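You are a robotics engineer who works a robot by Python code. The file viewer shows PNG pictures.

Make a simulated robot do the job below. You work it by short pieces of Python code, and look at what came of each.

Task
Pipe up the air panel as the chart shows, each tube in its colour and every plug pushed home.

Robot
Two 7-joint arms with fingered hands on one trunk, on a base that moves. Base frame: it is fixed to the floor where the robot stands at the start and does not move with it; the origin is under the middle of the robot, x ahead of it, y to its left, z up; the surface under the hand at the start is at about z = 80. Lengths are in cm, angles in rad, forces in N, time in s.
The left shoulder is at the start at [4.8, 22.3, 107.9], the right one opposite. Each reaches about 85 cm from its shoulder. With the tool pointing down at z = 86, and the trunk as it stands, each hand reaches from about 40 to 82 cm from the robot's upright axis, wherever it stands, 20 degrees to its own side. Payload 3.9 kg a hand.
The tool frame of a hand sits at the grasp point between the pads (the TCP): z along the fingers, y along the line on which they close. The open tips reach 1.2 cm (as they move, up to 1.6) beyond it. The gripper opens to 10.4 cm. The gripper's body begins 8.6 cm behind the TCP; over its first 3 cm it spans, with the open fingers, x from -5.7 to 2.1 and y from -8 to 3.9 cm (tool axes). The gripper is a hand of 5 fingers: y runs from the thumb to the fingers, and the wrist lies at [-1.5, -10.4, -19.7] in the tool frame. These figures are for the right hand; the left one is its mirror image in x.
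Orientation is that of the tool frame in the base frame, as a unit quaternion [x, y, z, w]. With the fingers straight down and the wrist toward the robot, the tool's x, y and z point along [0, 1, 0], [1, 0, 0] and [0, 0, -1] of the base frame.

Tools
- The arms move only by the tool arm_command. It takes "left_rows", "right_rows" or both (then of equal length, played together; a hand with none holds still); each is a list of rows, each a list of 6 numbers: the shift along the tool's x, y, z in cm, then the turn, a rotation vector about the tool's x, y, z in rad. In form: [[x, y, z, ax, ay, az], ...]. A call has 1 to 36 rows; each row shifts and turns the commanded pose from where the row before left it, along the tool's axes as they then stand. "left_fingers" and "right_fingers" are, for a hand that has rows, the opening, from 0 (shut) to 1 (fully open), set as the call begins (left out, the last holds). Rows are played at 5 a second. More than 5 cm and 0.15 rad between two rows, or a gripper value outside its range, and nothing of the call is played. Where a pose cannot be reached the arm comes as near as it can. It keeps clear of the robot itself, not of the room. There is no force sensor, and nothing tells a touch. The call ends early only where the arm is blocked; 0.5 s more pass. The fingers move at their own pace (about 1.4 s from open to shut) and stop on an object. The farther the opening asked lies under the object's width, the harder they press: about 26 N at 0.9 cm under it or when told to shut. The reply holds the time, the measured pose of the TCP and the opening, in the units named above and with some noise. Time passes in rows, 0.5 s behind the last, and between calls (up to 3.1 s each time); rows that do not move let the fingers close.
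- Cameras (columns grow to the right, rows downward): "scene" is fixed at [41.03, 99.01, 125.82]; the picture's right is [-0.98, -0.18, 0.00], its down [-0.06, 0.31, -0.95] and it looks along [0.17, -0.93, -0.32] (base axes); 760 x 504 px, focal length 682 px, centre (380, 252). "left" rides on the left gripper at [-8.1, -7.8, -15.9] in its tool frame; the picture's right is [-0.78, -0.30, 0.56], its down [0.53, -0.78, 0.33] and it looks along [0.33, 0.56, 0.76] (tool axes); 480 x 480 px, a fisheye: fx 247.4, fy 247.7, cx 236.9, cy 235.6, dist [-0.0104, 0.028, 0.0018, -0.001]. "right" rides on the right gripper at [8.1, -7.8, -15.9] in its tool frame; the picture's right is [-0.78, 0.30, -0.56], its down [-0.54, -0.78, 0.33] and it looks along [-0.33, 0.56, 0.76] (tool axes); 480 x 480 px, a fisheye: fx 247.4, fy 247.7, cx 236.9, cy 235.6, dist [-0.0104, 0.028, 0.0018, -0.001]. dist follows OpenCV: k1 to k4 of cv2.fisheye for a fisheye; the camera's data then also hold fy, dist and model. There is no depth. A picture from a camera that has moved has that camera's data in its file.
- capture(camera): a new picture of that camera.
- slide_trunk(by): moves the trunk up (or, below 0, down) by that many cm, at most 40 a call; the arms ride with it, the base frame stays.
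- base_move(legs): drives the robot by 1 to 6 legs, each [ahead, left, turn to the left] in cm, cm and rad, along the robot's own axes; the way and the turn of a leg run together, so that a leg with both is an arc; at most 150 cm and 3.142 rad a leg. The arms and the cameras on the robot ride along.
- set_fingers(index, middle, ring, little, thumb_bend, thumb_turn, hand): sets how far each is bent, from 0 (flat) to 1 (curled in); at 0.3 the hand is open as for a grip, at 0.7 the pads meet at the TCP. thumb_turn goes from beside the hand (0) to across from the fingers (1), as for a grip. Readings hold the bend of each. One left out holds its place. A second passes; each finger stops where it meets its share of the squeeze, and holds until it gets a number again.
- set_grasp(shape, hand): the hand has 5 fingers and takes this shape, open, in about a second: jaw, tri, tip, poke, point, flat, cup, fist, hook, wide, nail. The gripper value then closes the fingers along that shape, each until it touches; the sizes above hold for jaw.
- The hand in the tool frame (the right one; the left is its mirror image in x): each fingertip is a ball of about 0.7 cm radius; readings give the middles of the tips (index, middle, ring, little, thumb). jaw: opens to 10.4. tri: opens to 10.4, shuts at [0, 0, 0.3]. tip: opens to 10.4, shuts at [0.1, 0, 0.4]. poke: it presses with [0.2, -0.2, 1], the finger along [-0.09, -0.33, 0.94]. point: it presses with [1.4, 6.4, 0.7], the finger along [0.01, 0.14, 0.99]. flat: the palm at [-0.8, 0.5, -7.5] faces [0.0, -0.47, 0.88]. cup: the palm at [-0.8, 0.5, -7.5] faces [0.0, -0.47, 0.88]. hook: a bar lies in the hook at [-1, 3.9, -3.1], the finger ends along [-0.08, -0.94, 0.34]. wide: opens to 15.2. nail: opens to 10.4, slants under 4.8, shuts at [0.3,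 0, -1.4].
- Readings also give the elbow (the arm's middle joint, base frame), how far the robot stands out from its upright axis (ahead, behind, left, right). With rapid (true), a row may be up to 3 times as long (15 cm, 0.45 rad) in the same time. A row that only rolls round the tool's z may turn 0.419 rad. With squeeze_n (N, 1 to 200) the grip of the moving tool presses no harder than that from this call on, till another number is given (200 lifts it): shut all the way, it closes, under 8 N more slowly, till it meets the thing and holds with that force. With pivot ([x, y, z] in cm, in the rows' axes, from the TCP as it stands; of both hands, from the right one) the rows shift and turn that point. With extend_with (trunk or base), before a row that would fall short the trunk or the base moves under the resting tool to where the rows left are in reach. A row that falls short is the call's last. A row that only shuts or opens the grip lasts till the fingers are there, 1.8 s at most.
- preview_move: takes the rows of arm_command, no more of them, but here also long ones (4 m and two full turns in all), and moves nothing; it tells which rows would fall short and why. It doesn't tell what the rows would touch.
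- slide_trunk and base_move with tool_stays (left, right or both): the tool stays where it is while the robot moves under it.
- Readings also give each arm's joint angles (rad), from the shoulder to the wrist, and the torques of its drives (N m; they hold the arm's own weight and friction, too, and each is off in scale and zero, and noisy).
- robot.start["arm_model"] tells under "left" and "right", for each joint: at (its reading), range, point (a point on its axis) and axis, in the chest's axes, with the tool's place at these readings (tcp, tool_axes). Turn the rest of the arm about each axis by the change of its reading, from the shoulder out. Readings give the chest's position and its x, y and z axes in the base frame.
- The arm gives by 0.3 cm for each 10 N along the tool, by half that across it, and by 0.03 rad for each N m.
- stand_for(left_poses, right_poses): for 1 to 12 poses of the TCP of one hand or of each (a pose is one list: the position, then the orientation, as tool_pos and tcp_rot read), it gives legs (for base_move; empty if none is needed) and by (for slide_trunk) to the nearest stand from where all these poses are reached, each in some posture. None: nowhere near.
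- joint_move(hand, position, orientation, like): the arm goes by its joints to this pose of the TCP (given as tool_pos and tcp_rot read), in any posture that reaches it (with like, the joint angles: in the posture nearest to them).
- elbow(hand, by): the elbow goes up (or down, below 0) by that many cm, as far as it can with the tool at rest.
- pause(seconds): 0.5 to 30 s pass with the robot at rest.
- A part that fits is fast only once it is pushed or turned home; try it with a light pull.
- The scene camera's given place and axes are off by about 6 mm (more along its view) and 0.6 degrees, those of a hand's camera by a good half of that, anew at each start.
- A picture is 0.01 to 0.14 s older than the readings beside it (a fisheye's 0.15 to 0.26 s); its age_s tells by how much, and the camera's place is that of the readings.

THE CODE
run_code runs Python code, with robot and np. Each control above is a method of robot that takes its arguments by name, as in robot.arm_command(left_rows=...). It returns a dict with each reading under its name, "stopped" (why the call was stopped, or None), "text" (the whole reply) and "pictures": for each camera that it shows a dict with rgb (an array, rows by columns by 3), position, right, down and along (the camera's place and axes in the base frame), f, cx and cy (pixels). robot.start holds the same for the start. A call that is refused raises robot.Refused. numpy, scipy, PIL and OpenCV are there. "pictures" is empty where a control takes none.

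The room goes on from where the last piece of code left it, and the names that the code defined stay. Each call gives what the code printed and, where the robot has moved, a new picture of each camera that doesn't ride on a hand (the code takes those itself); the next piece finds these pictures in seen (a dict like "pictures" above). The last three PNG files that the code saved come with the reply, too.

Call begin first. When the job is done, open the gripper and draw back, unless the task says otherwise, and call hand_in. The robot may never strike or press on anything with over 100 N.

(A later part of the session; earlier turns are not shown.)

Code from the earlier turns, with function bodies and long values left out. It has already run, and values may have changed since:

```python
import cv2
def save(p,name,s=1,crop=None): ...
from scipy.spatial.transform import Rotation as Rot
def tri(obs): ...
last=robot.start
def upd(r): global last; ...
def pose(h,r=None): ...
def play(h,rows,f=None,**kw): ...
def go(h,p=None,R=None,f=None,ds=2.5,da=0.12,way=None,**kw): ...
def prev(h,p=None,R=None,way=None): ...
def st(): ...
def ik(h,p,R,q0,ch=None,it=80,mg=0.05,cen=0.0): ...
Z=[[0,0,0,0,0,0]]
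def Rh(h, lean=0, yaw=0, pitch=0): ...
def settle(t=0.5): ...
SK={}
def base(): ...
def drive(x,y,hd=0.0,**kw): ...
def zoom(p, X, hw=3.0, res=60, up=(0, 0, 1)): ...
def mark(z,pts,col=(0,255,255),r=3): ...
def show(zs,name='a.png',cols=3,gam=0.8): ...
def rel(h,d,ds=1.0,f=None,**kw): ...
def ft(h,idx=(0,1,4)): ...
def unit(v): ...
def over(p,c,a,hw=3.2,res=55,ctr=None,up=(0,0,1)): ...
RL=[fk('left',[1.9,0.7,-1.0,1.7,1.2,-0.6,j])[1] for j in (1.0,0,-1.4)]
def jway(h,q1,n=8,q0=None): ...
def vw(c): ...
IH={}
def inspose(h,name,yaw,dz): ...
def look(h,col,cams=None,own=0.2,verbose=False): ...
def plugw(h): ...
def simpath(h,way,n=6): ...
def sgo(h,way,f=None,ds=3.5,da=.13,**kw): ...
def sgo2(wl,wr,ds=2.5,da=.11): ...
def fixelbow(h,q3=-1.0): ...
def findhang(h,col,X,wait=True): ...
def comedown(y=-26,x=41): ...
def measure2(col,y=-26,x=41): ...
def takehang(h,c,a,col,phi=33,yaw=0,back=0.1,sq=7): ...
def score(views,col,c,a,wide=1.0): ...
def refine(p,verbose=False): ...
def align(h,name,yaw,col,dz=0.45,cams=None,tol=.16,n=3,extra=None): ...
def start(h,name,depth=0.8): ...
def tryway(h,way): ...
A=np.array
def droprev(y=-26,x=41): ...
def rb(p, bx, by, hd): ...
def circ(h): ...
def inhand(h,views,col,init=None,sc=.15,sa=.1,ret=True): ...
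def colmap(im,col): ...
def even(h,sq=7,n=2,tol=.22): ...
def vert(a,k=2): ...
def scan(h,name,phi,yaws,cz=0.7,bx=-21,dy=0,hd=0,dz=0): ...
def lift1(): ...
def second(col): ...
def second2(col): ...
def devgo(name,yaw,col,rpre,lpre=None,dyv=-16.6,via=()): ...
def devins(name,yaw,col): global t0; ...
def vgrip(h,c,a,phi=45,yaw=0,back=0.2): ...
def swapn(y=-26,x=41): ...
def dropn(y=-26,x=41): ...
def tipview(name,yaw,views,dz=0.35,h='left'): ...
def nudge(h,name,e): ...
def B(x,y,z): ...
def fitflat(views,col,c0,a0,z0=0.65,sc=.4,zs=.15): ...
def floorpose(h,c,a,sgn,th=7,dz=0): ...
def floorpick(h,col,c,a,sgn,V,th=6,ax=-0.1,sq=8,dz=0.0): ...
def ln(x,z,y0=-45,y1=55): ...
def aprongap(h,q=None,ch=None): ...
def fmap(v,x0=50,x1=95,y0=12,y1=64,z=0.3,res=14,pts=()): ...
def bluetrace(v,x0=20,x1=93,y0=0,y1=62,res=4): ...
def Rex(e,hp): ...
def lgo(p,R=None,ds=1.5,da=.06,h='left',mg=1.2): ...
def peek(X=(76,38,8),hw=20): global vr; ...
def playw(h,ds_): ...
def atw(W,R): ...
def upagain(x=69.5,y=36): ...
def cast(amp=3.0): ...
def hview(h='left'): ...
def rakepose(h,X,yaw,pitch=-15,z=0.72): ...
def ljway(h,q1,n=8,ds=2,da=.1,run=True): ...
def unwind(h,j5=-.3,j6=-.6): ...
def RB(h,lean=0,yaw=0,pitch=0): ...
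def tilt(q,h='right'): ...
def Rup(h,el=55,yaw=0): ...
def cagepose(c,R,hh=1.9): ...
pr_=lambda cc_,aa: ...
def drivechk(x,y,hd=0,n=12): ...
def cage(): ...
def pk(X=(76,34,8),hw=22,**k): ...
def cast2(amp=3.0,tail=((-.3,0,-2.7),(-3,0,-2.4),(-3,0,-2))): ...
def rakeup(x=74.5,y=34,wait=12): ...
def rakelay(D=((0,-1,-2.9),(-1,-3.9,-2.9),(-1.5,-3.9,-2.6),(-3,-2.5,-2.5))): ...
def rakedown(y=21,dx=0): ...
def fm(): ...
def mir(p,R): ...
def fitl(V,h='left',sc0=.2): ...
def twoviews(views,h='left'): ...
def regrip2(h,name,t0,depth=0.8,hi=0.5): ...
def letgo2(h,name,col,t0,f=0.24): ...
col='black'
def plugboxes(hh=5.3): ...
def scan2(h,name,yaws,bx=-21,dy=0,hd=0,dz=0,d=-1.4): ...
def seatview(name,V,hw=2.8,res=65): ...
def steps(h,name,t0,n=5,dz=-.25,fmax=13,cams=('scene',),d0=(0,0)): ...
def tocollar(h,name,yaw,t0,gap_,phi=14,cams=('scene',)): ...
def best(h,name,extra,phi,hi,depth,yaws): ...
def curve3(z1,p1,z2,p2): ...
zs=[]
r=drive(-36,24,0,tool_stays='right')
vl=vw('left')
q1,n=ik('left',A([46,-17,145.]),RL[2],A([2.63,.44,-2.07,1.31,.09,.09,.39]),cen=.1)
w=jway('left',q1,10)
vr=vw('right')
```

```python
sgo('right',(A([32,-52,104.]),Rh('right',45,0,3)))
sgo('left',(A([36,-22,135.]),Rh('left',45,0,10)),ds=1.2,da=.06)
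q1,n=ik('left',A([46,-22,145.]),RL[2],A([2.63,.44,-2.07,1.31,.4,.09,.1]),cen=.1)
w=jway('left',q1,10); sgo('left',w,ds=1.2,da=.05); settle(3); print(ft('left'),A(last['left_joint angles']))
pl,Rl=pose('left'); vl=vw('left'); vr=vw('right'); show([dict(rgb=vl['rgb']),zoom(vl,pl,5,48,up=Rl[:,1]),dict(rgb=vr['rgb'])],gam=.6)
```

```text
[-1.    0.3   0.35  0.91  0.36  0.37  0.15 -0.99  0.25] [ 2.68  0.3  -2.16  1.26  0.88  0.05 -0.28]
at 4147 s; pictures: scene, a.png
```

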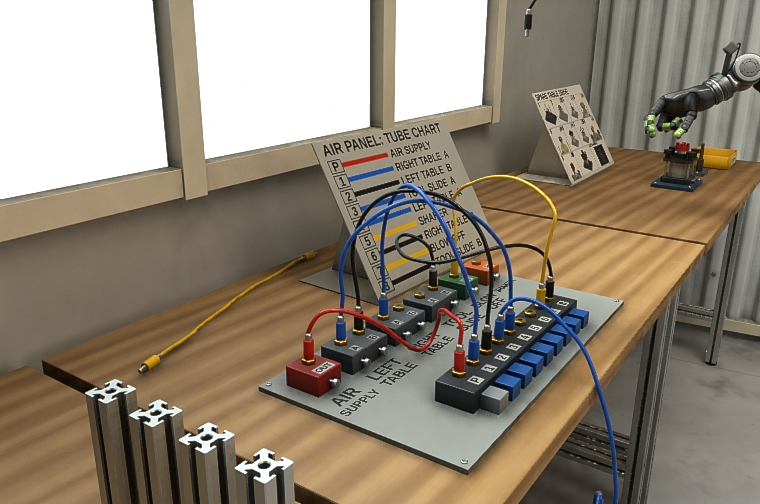

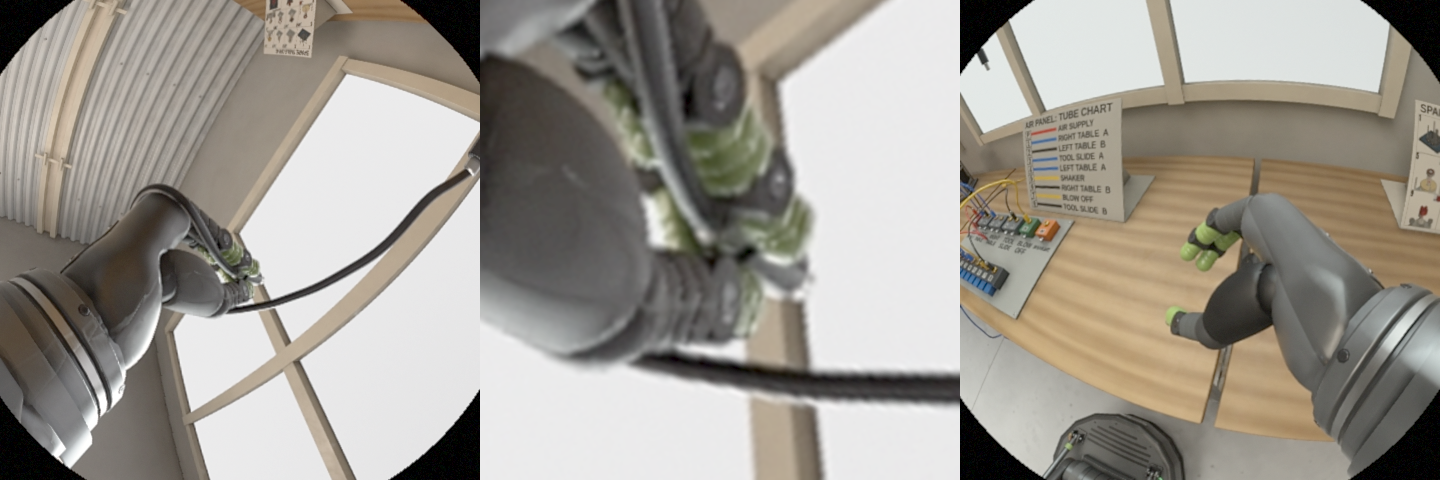

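```python
r=upd(robot.slide_trunk(by=15)); print(r.get('stopped')); st()
pl,Rl=pose('left')
def pitchdown(R,deg):
    ax=unit(np.cross(R[:,2],[0,0,-1.])); return Rot.from_rotvec(ax*np.radians(deg)).as_matrix()@R
for deg in (60,80,100):
    Rn=pitchdown(Rl,deg); print(deg,Rn[:,2],Rn[:,0]); tryway('left',[(A([40,-18,150.]),pitchdown(Rl,deg/2)),(A([33,-16,135.]),Rn)])
```

```text
None
left [ 46.02 -22.09 159.85] x [-0.35 -0.14  0.93] y [-0.09 -0.98 -0.18] z [ 0.93 -0.15  0.33] w 0.02 q [ 2.48  0.27 -2.12  1.14  0.44  0.09  0.09] elb [  4.82   9.43 149.92]
right [ 32.05 -52.11 119.08] x [-0.    0.71  0.71] y [ 1.   -0.03  0.04] z [ 0.05  0.71 -0.71] w 3.73 q [ 0.92  1.25 -0.53  1.71  1.79 -1.06  0.59] elb [ -6.71 -73.07 119.65]
base [-17.42 -19.93] -0.5 trunk [-36.5, 2.7] t 4149.5
60 [ 0.75 -0.12 -0.66] [ 0.61 -0.29  0.74]
[ 40. -18. 150.] [ 2.79  0.26 -2.51  1.38  0.3   0.41  0.79] x [ 0.15 -0.22  0.96] err 0.00 margin 0.06
[ 33. -16. 135.] [ 2.78  0.35 -2.51  1.62  0.03  0.61  1.24] x [ 0.61 -0.29  0.74] err 0.00 margin 0.05
(43.3, 'sill', 'iDIP', [45.0, -21.4, 158.2]) every row is in reach
left fingertips at the last pose, as now bent (base frame): [[22.6, -28.3, 134.1], [23.4, -29.3, 135.5], [20.4, -26.6, 141.3], [20.6, -26.9, 142.6], [23.9, -27.9, 135.3]]
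80 [ 0.48 -0.08 -0.87] [ 0.82 -0.32  0.48]
[ 40. -18. 150.] [ 2.75  0.21 -2.51  1.2   0.16  0.65  1.04] x [ 0.32 -0.25  0.92] err 0.00 margin 0.06
[ 33. -16. 135.] [ 2.64  0.23 -2.52  1.26  0.08  1.08  1.41] x [ 0.82 -0.32  0.48] err 0.00 margin 0.05
(43.4, 'sill', 'iDIP', [45.0, -21.4, 158.2]) every row is in reach
left fingertips at the last pose, as now bent (base frame): [[22.4, -28.1, 134.3], [23.4, -29.4, 135.2], [22.3, -27.9, 142.0], [22.9, -28.4, 143.1], [23.9, -27.9, 135.1]]
100 [ 0.15 -0.02 -0.99] [ 0.93 -0.34  0.15]
[ 40. -18. 150.] [ 2.68  0.14 -2.51  0.96  0.12  0.93  1.19] x [ 0.47 -0.27  0.84] err 0.00 margin 0.06
[ 33. -16. 135.] [ 2.42  0.09 -2.52  0.8   0.15  1.56  1.6 ] x [ 0.93 -0.34  0.15] err 0.00 margin 0.05
(43.4, 'sill', 'iDIP', [45.0, -21.4, 158.2]) every row is in reach
left fingertips at the last pose, as now bent (base frame): [[22.2, -27.9, 134.6], [23.4, -29.3, 134.9], [24.3, -29.2, 141.9], [25.1, -29.9, 142.7], [23.9, -27.8, 134.9]]
at 4150 s; pictures: scene
```

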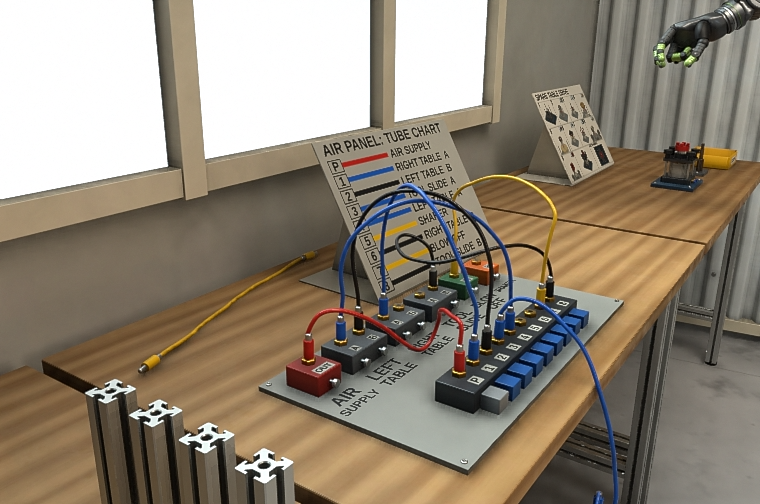

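```python
Rn=pitchdown(Rl,100)
sgo('left',[(A([42,-20,150.]),pitchdown(Rl,50)),(A([36,-18,136.]),Rn)],ds=1.2,da=.06); settle(3); print(ft('left'),A(last['left_joint angles']))
vl=vw('left'); vr=vw('right'); show([dict(rgb=vl['rgb']),zoom(vl,pose('left')[0],5,48,up=Rn[:,1]),dict(rgb=vr['rgb'])],gam=.6)
```

```text
[-1.    0.3   0.35  0.91  0.36  0.37  0.15 -0.99  0.25] [ 2.19 -0.01 -2.13  0.36 -0.21  1.77  1.72]
at 4160 s; pictures: scene, a.png
```

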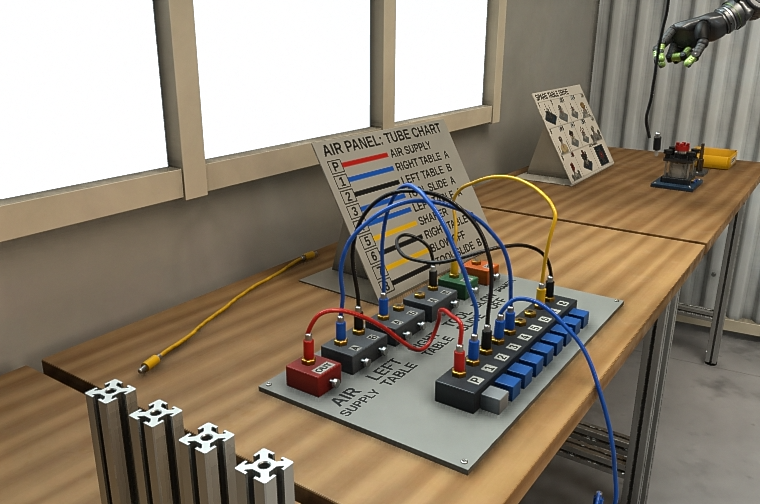

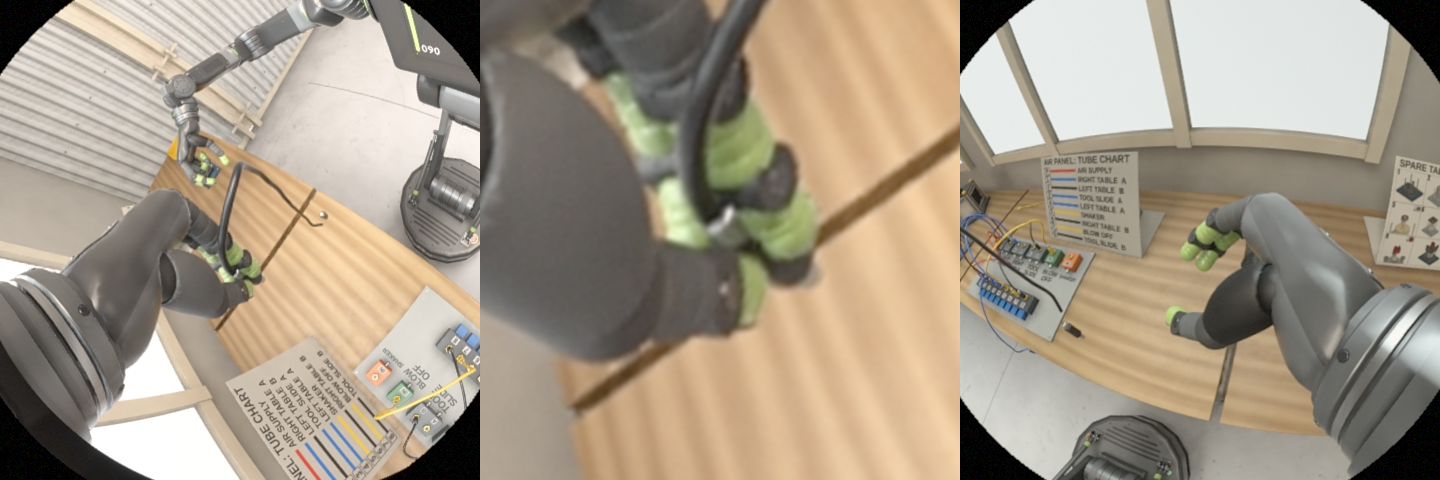

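```python
sgo('left',[(A([42,-19,150.]),pitchdown(Rl,50)),(A([46,-17,160.]),RL[2])],ds=1.2,da=.06); print(ft('left'),A(last['left_joint angles']))
r=upd(robot.slide_trunk(by=-15)); print(r.get('stopped')); settle(10); st()
vl=vw('left'); vr=vw('right'); show([dict(rgb=vl['rgb']),dict(rgb=vr['rgb'])],gam=.6)
```

```text
[-1.    0.3   0.35  0.91  0.36  0.37  0.15 -0.99  0.25] [ 2.38  0.43 -1.89  1.19 -0.68  0.16  1.  ]
None
left [ 46.04 -16.98 144.97] x [-0.34 -0.14  0.93] y [-0.08 -0.98 -0.18] z [ 0.94 -0.14  0.32] w 0.02 q [ 2.63  0.46 -2.04  1.31 -0.49  0.1   0.94] elb [  5.8   15.   133.23]
right [ 32.11 -52.16 104.14] x [0.   0.71 0.71] y [ 1.   -0.04  0.04] z [ 0.06  0.71 -0.71] w 3.73 q [ 0.75  1.23 -0.18  1.81  1.73 -1.16  0.65] elb [ -4.79 -73.03 101.53]
base [-17.42 -19.93] -0.5 trunk [-21.5, 17.7] t 4182.0
at 4182 s; pictures: scene, a.png
```

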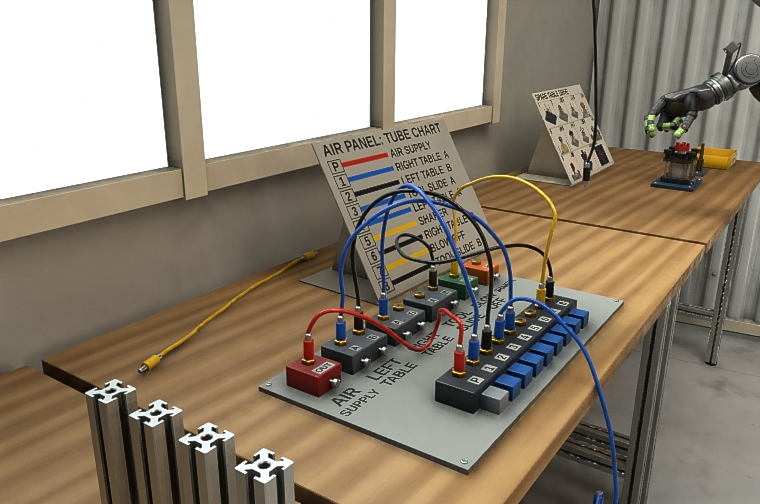

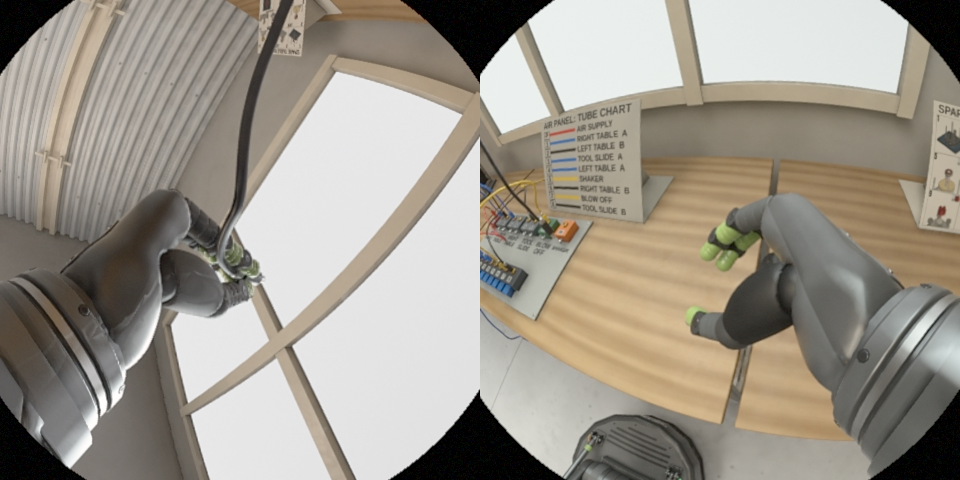

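```python
HT={'left':1.15,'right':1.6}
def held(h):
    T=np.array(last[h+'_fingertips']); d=(max(T[0,1],T[1,1]) if last[h+'_shape']=='tri' else T[0,1])-T[4,1]
    if d<HT[h]: raise RuntimeError('%s may have lost its plug: %s'%(h,ft(h)))
    return round(d,2)
X0,e=tri([(vw('scene'),(587,175)),(vr,(66,228))]); print(X0,e)
c,a,V=findhang('right',col,X0); zs=[over(p,c,a) for p in V]; show(zs,'b.png',gam=.6)
assert np.sort([float(score([p],col,c[None],a[None])[0]) for p in V])[1]>0.3
zs+=takehang('right',c,vert(a),col,phi=28,back=0.45); even('right',tol=.25); print(held('left'),held('right'))
zs.append(zoom(vw('scene'),pose('right')[0],5,35.2)); show(zs,'b.png',gam=.6)
```

```text
[ 37.92 -20.81  99.31] [0.1 0.1]
still (17, 0.057)
coarse [ 38.92 -18.81  99.06] 0.88
fit [ 38.72 -19.05  98.94] [ 0.02  0.04 -1.  ] [0.58 0.63 0.56] 1.35
 servo [-0.09  0.22 -0.39] [0.54]
 servo [0.19 0.21 0.13] [0.56]
 servo [-0.1  -0.22 -0.04] [0.57]
held right 0.64 [ 0.87  0.72  0.42 -0.89  1.03  0.5   0.06 -1.18  0.3 ]
 even [ 0.87  0.72  0.42 -0.89  1.03  0.5   0.06 -1.18  0.3 ]
 even [ 0.84  0.84  0.43 -0.93  0.96  0.38  0.07 -1.33  0.25]
1.35 2.29
at 4224 s; pictures: scene, b.png
```

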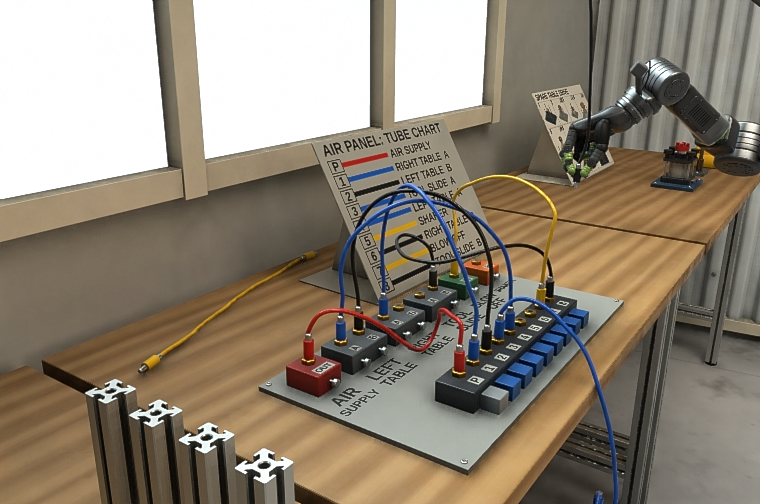

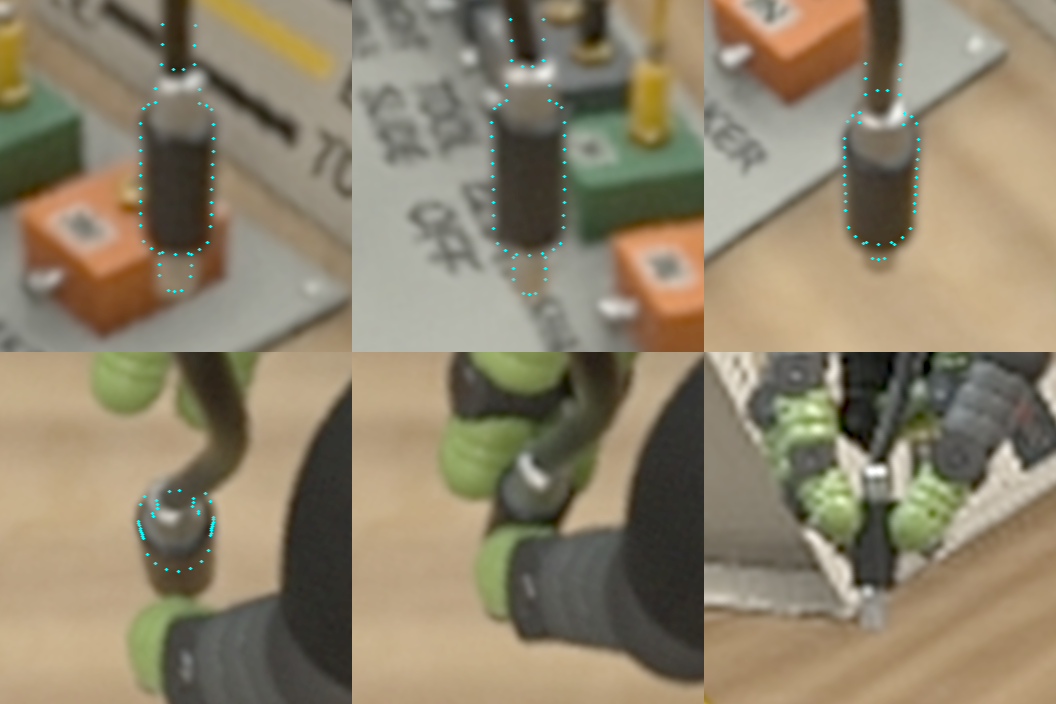

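```python
comedown(y=-30)
zs=measure2(col,y=-33); show(zs,gam=.6); print(ft('left'),ft('right'))
```

```text
max span 35.1
1.35 2.15 [ 2.33  1.06 -2.07  1.8   1.92 -0.67  0.9 ]
[ 1.49  1.04 -0.97  1.81  1.54 -1.1   0.99] [ 1.37  0.46 -0.89  1.65  1.01 -1.29  1.17]
right G [0.01 0.11 0.32] 1.27 c [-0.03  0.22  0.64] a [-0.33 -0.12  0.94] tip [-0.91 -0.09  3.12] phi 19 tilt -7 [0.26 0.25 0.51] rep 0.0
left G [-0.1 -0.1  0.4] 0.99 c [0.03 0.17 0.65] a [0.47 0.37 0.8 ] tip [1.26 1.16 2.77] phi 30 tilt 22 [0.33 0.23 0.26] rep 1.86
[-1.    0.3   0.35  0.91  0.36  0.37  0.2  -0.91  0.25] [ 0.9   1.02  0.38 -0.93  0.96  0.38 -0.01 -1.16  0.21]
at 4242 s; pictures: scene, a.png
```

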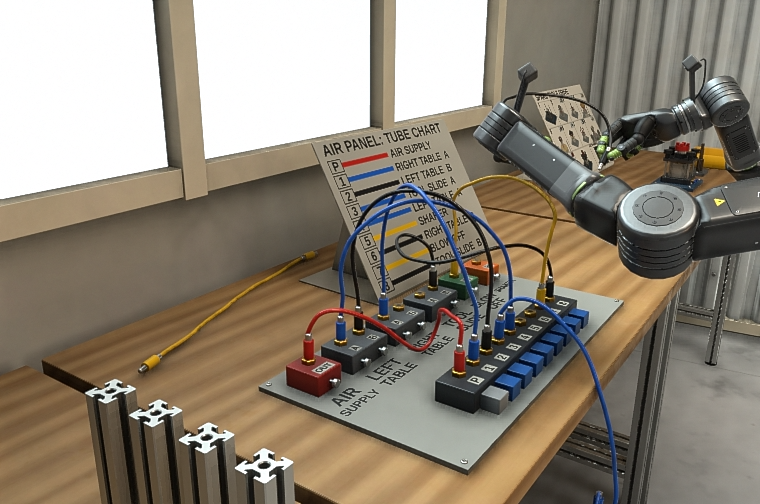

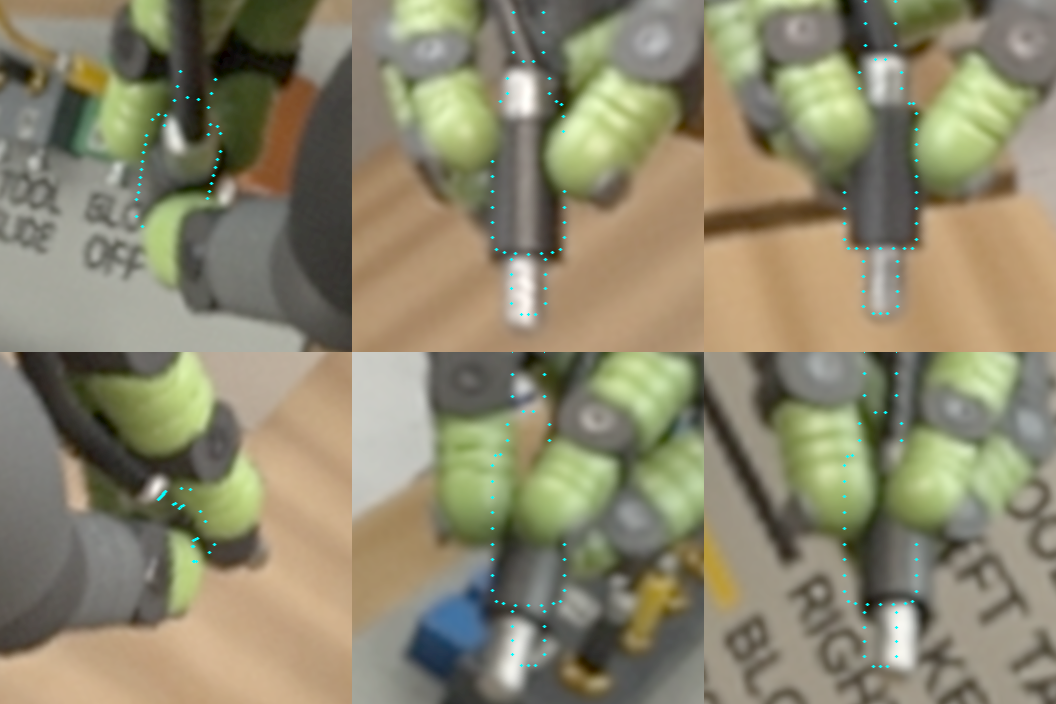

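```python
IH['left']=(A([0,.2,2.2]),unit([.1,.12,1]))
def devgo2(name,yaw,col,rpre,lpre,pL,RLv,via,bx=-15,dy=-6,hd=10):
    k=SK[name]; by=k[1]+dy; dh=hd-np.degrees(base()[2])
    sgo2((A([34,-12,106.]),Rh('left',45,0,5)),(A([40,-27,108.]),Rh('right',35,5)))
    sgo2((rb(lpre,bx,by,hd),Rh('left',45,5-dh,8)),(rb(rpre,bx,by,hd),Rh('right',25,25-dh,4)),ds=1.8,da=.08); print(held('left'),held('right'))
    drive(bx,by,hd); print(base(),held('left'),held('right'))
    p,R=inspose('right',name,yaw,2)
    sgo2((pL+[0,1,4],RLv),(p+via[0],R),ds=1.5,da=.07)
    sgo('left',(pL,RLv),ds=1.2)
    for v in via[1:]: sgo('right',(p+v,R),ds=1.2)
    sgo('right',(p,R),ds=1); settle(); print(held('left'),held('right'))
    zs,V=look('right',col,verbose=True); print(plugw('right')[0]-k,plugw('right')[1]); show(zs,gam=.6); save(V[1],'b.png',1.5)
k=SK['RB']
devgo2('RB',30,col,[43,k[1]-12,118],[24,k[1]-12,107],k+[-25,-15,12],Rh('left',55,5,12),(A([-1,0,20.]),A([0,0,10.])))
```

```text
1.27 2.18
[-15.05  19.31   0.18] 1.27 2.18
1.27 2.18
right [('TA', [-0.0, 0.0]), ('SH', [-0.01, 0.16])]
left []
right G [0.01 0.11 0.32] 1.27 c [-0.17  0.13  0.57] a [-0.41 -0.08  0.91] tip [-1.26 -0.08  2.98] phi 24 tilt -4 [0.34 0.41 0.57] rep 0.0
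[ 0.14 -0.41  2.25] [ 0.09 -0.05 -0.99]
at 4261 s; pictures: scene, a.png, b.png
```

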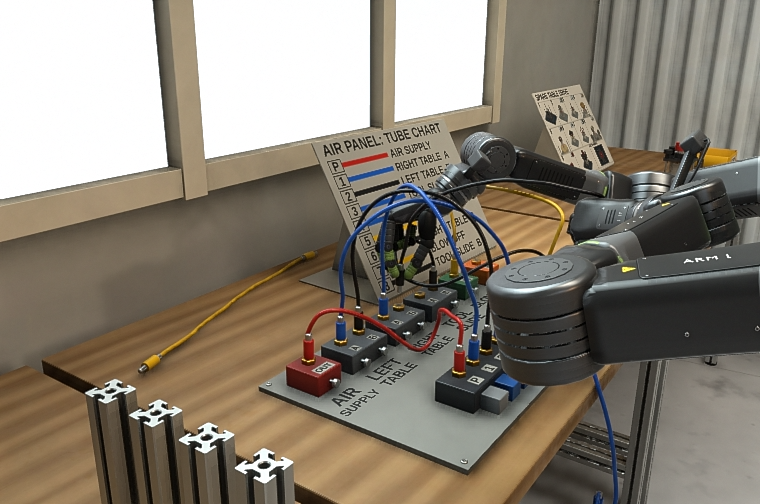

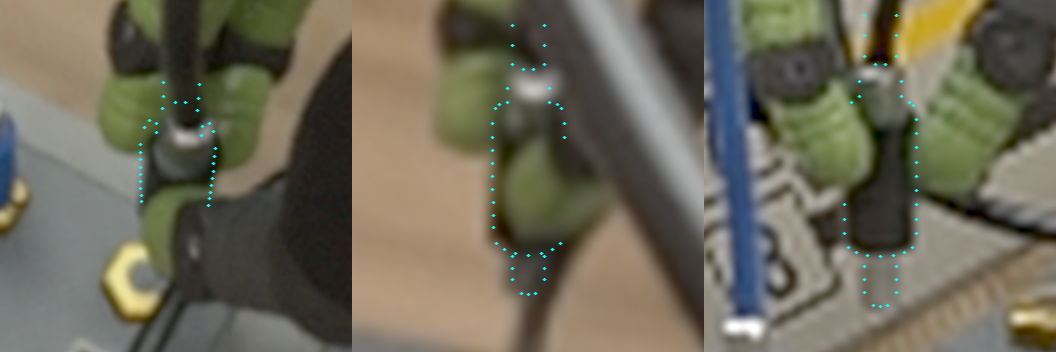

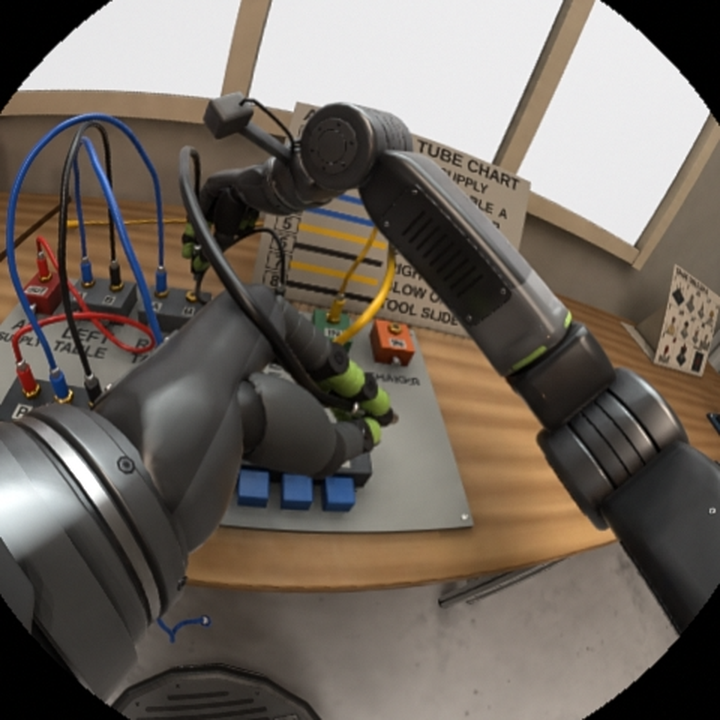

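```python
sgo('left',(k+[-25,-17,10],Rh('left',70,5,12)),ds=1); settle()
V=[vw('left'),vw('scene'),vw('right')]; X=k+[-1,-4,5]
show([zoom(V[0],X,9,32),zoom(V[1],X,9,32),zoom(V[2],X,9,32,up=(1,0,0))],gam=.5,cols=2); print(held('left'),held('right'))
```

```text
1.27 2.18
at 4263 s; pictures: scene, a.png
```

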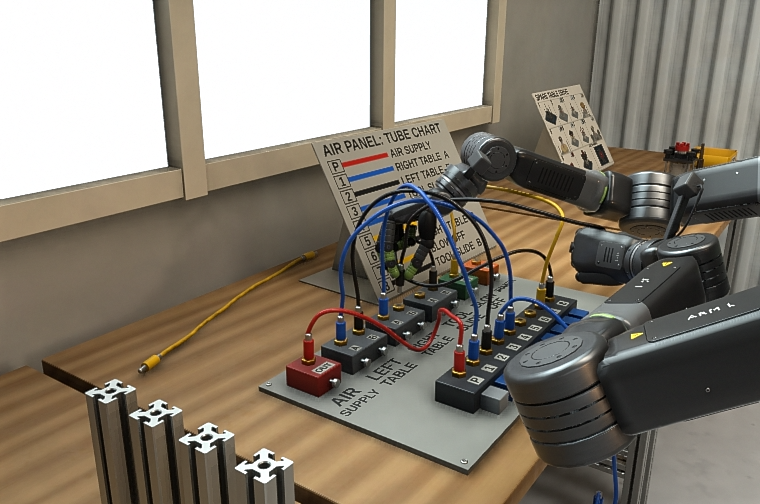

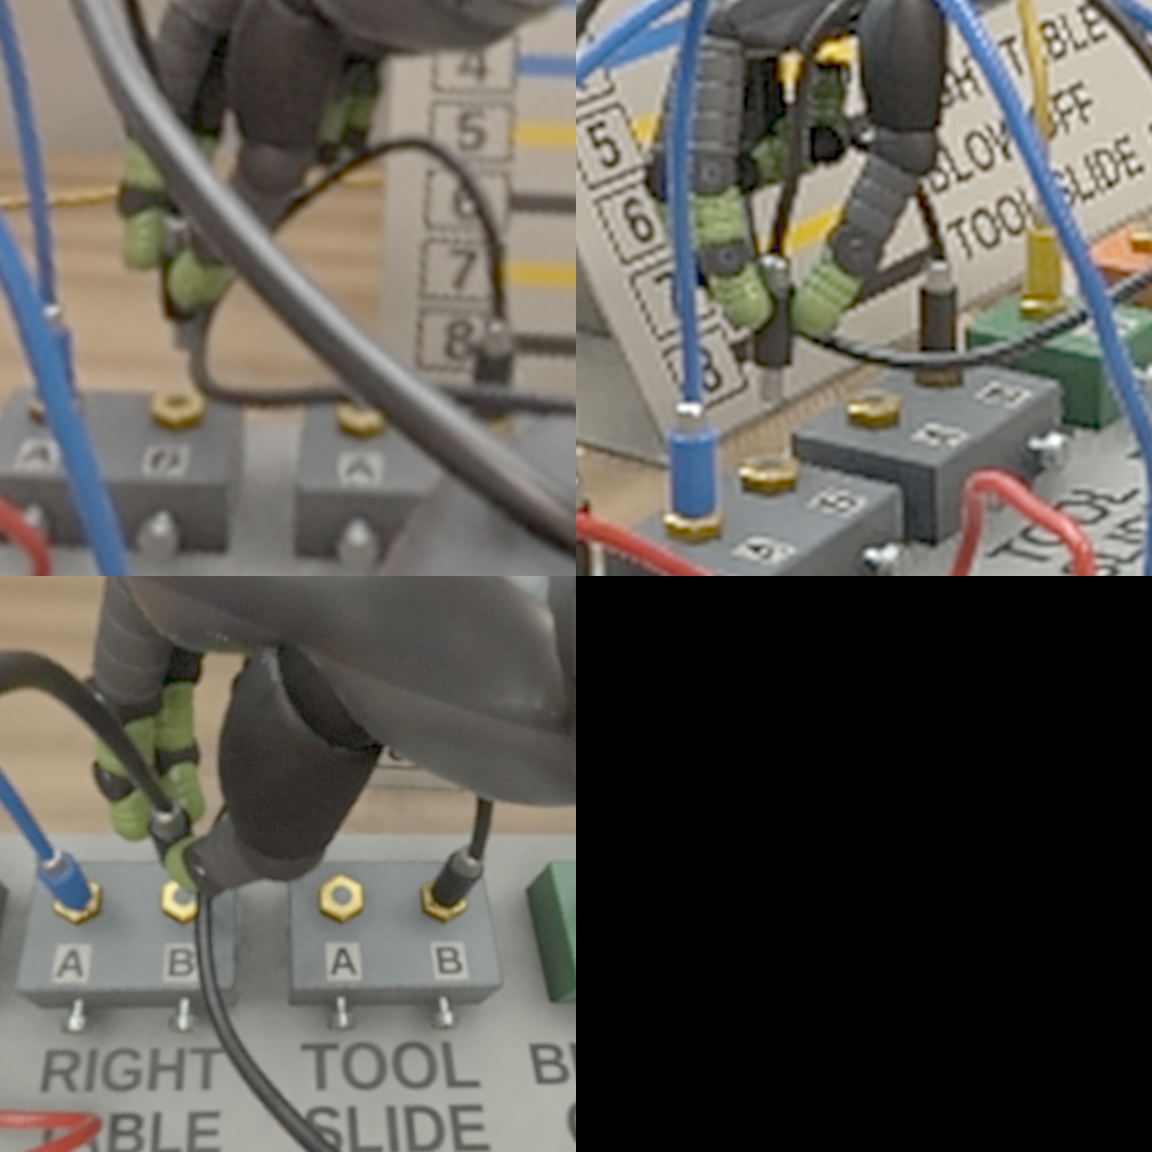

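```python
sgo('left',(k+[-25,-19,9],Rh('left',75,5,12)),ds=1)
zs=align('right','RB',30,col,dz=0.55); show(zs,'b.png',gam=.6)
V=[refine(vw('left')),vw('scene'),refine(vw('right'))]
show([mark(zoom(v,k+[0,0,1.5],2.8,65,up=(1,0,0) if i==2 else (0,0,1)),[k],(255,0,0),2) for i,v in enumerate(V)],gam=.5); print(ft('left'),ft('right'))
```

```text
right G [0.01 0.11 0.32] 1.27 c [-0.12  0.19  0.47] a [-0.39 -0.05  0.92] tip [-1.16  0.05  2.9 ] phi 23 tilt -3 [0.25 0.41 0.58] rep 0.0
  off [-0.13  0.13  0.58] axis [ 0.01  0.03 -1.  ]
[-1.    0.3   0.35  0.91  0.36  0.37  0.2  -0.91  0.25] [ 0.9   1.02  0.38 -0.93  0.96  0.38 -0.01 -1.16  0.21]
at 4268 s; pictures: scene, b.png, a.png
```

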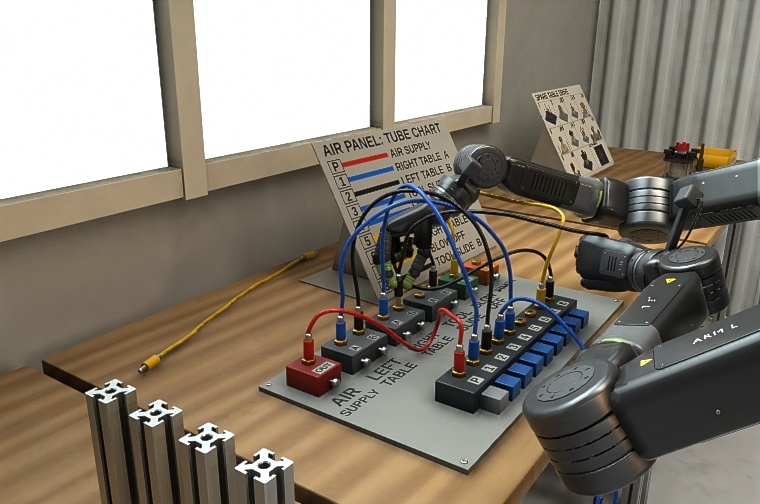

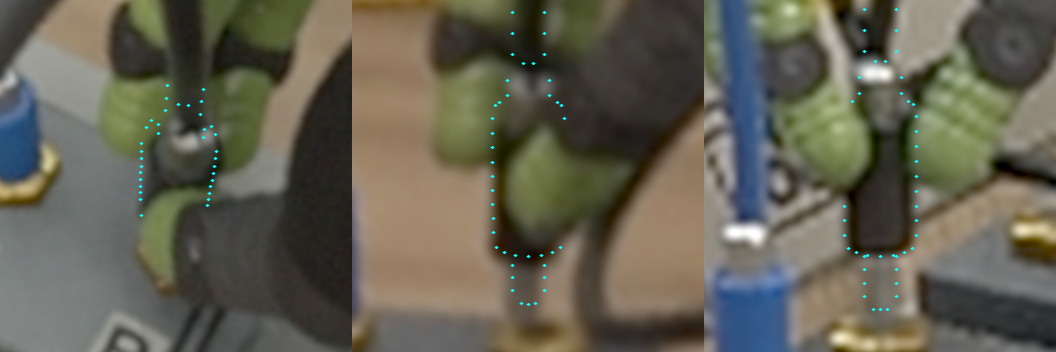

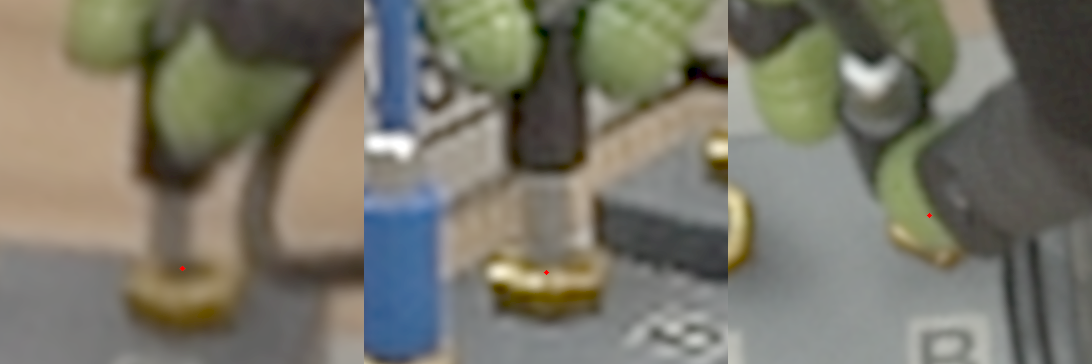

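```python
rel('right',[0,-.14,0]); t0=start('right','RB',0.7); play('right',Z,squeeze_n=11)
steps('right','RB',t0,5,fmax=14,cams=('scene','left'))
```

```text
0 tip [ 0.18 -0.05  0.06] F [-0.6 -1.2  0.6] [ 0.9   1.02  0.38 -0.93  0.96  0.38 -0.01 -1.16  0.21]
1 tip [ 0.15 -0.16 -0.23] F [ 0.9 -0.5  2.5] [ 0.9   1.02  0.38 -0.93  0.96  0.38 -0.01 -1.16  0.21]
2 tip [ 0.2  -0.2  -0.29] F [-0.4 -1.1  5.6] [ 0.9   1.02  0.38 -0.93  0.96  0.38 -0.01 -1.16  0.21]
[ 0.17 -0.18 -0.59] [-0.7 -0.3  5.6] [ 0.9   1.02  0.38 -0.93  0.96  0.38 -0.04 -0.98  0.18]
[ 0.18 -0.15 -0.61] [-0.2 -1.8  8. ] [ 0.9   1.02  0.38 -0.93  0.96  0.38 -0.04 -0.98  0.18]
[ 0.26 -0.18 -0.55] [ 0.6 -0.4  9.9] [ 0.9   1.02  0.38 -0.79  0.96  0.38 -0.04 -0.98  0.18]
[ 0.23 -0.08 -0.75] [ 1.1  0.3 11.4] [ 0.9   1.02  0.38 -0.79  0.96  0.38 -0.04 -0.98  0.18]
[ 0.3  -0.08 -0.96] [-0.7 -0.2 12.8] [ 0.9   1.02  0.38 -0.79  0.96  0.38  0.17 -0.95  0.17]
at 4281 s; pictures: scene, a.png
```

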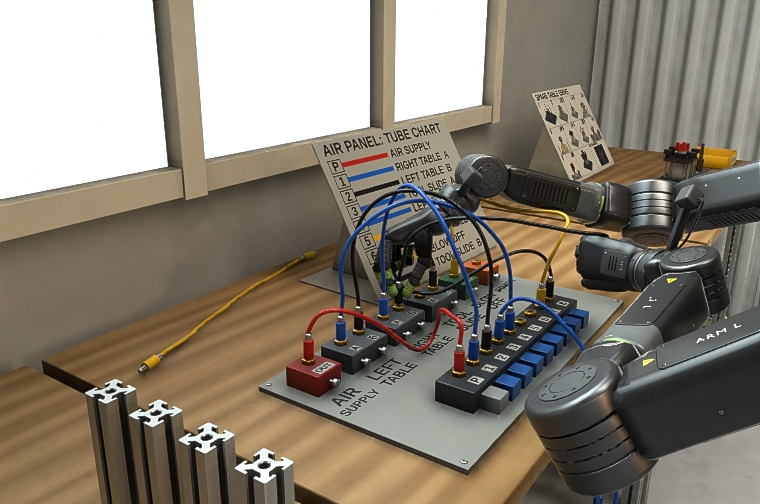

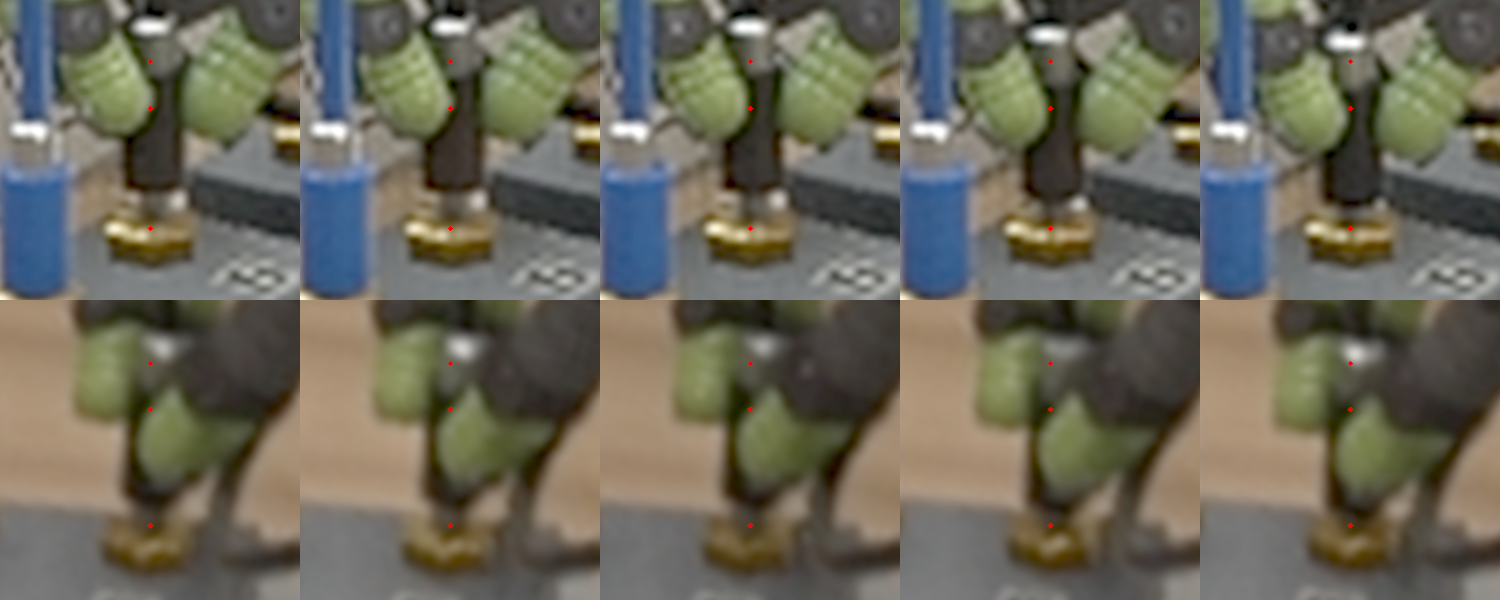

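```python
steps('right','RB',t0,4,fmax=16,cams=('scene','left'),d0=(0,.15))
```

```text
[ 0.12 -0.04 -1.24] [-1.1 -1.8 10.9] [ 0.9   1.02  0.38 -0.79  0.96  0.38  0.17 -0.95  0.17]
[ 0.11 -0.03 -1.26] [ 0.4 -1.  13.3] [ 0.9   1.02  0.38 -0.79  0.96  0.38  0.17 -0.95  0.17]
[ 0.16  0.03 -1.39] [ 0.6 -1.2 15.1] [ 0.9   1.02  0.38 -0.79  0.96  0.38  0.17 -0.95  0.17]
[ 0.12  0.09 -1.5 ] [-0.2 -0.1 16.5] [ 0.9   1.02  0.38 -0.79  0.96  0.38  0.17 -0.95  0.17]
at 4285 s; pictures: scene, a.png
```

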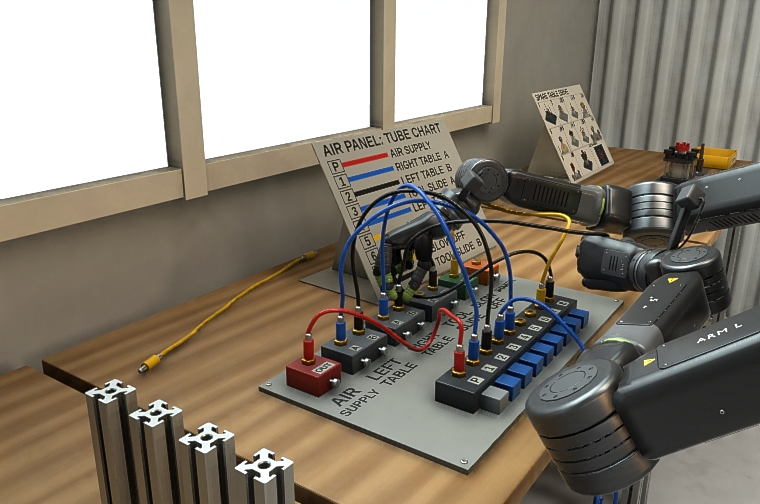

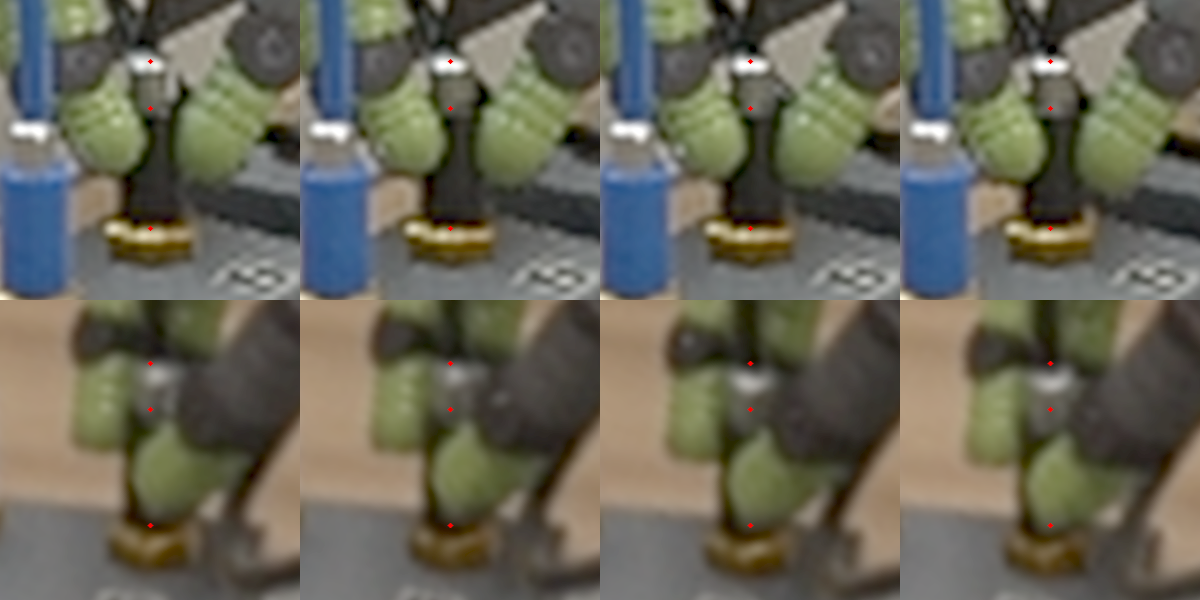

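```python
letgo2('right','RB',col,t0); plugboxes(); zs=[]
for i in range(3):
    p,R=pose('right'); r=go('right',p+[.5,-1.2,4.5],R,ds=.8); settle(); zs.append(zoom(vw('scene'),A([46,20,95.]),16,15))
zs.append(zoom(vw('left'),A([46,20,95.]),16,15)); show(zs,gam=.55,cols=2); print(held('left'))
```

```text
home [-0.2 -0.1 16.5] [ 0.12  0.09 -1.5 ]
pull [-0.2 -0.1 -5. ] rose 0.27
again [-2.1 -1.4 11.5] 0.15
1.27
at 4303 s; pictures: scene, a.png
```

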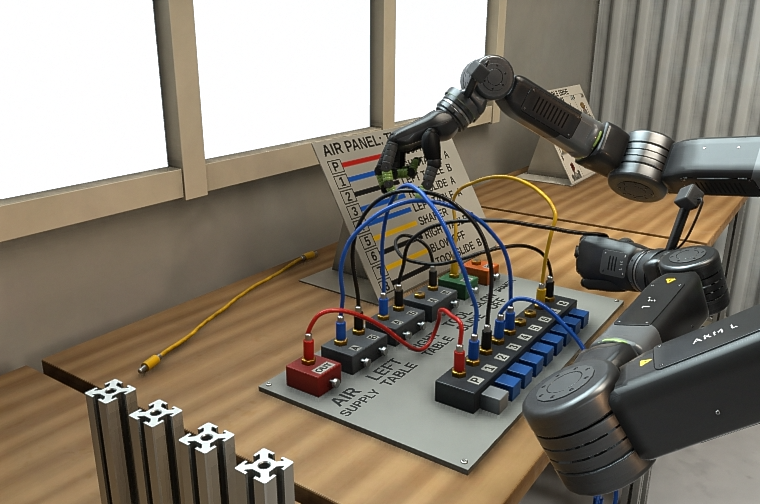

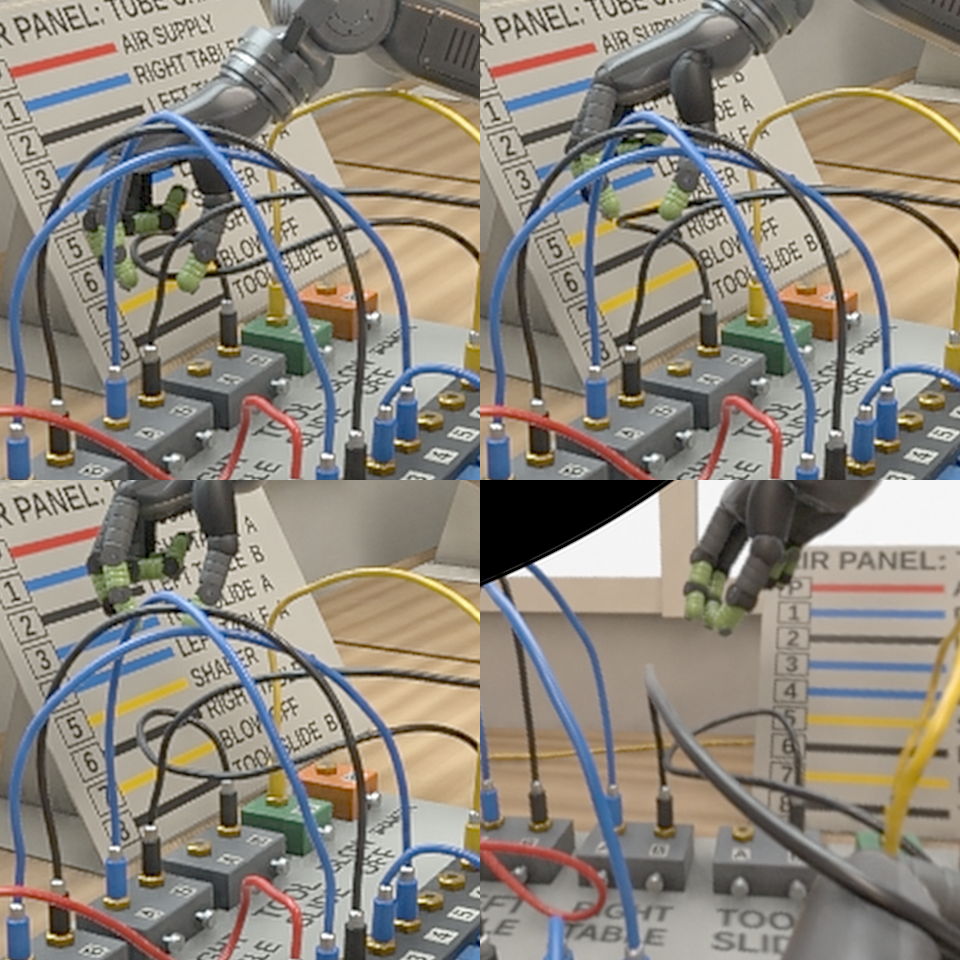

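```python
p,R=pose('right'); sgo('right',[(p+[0,-2,10],R),(A([40,-6,121.]),Rh('right',40,25,5)),(A([24,-14,108.]),Rh('right',65,30,5))],ds=2)
k=SK['6']
sgo('left',(A([24.5,11,96.]),Rh('left',55,0,8)),ds=.8,da=.05); print(held('left'))
r=drive(-21,k[1],0,tool_stays='left'); print(r.get('stopped'),held('left'))
sgo('left',(A([25,14,97.]),Rh('left',20,-25,0)),ds=.8,da=.05); settle(); print(held('left'),ft('left')); st()
VA=(k+[-16,-13,9],Rh('right',75,38,5)); VC=(k+[-23,-5,8],Rh('right',78,22,5))
sgo('right',(VA[0]+[-3,0,3],VA[1])); settle(); V=[vw('left'),vw('right')]
show([dict(rgb=V[0]['rgb']),dict(rgb=V[1]['rgb']),zoom(V[1],pose('left')[0],6,40)],gam=.6)
```

```text
1.27
None 1.27
1.24 [-1.    0.3   0.35  0.91  0.36  0.37  0.15 -0.88  0.34]
left [24.85 14.03 97.02] x [ 0.4   0.85 -0.34] y [ 0.9  -0.43 -0.  ] z [-0.15 -0.31 -0.94] w 0.02 q [ 1.91  0.64 -1.68  2.    1.35 -0.9   1.18] elb [  9.98  54.95 116.39]
right [ 11.67 -24.94 108.19] x [-0.14  0.4   0.91] y [0.96 0.26 0.03] z [-0.22  0.88 -0.42] w 2.47 q [ 0.16  1.04  0.76  1.7   2.22 -1.72  0.45] elb [-14.49 -36.42  94.78]
base [-21.38  14.8 ] 0.0 trunk [-22.1, 17.0] t 4321.1
at 4325 s; pictures: scene, a.png
```

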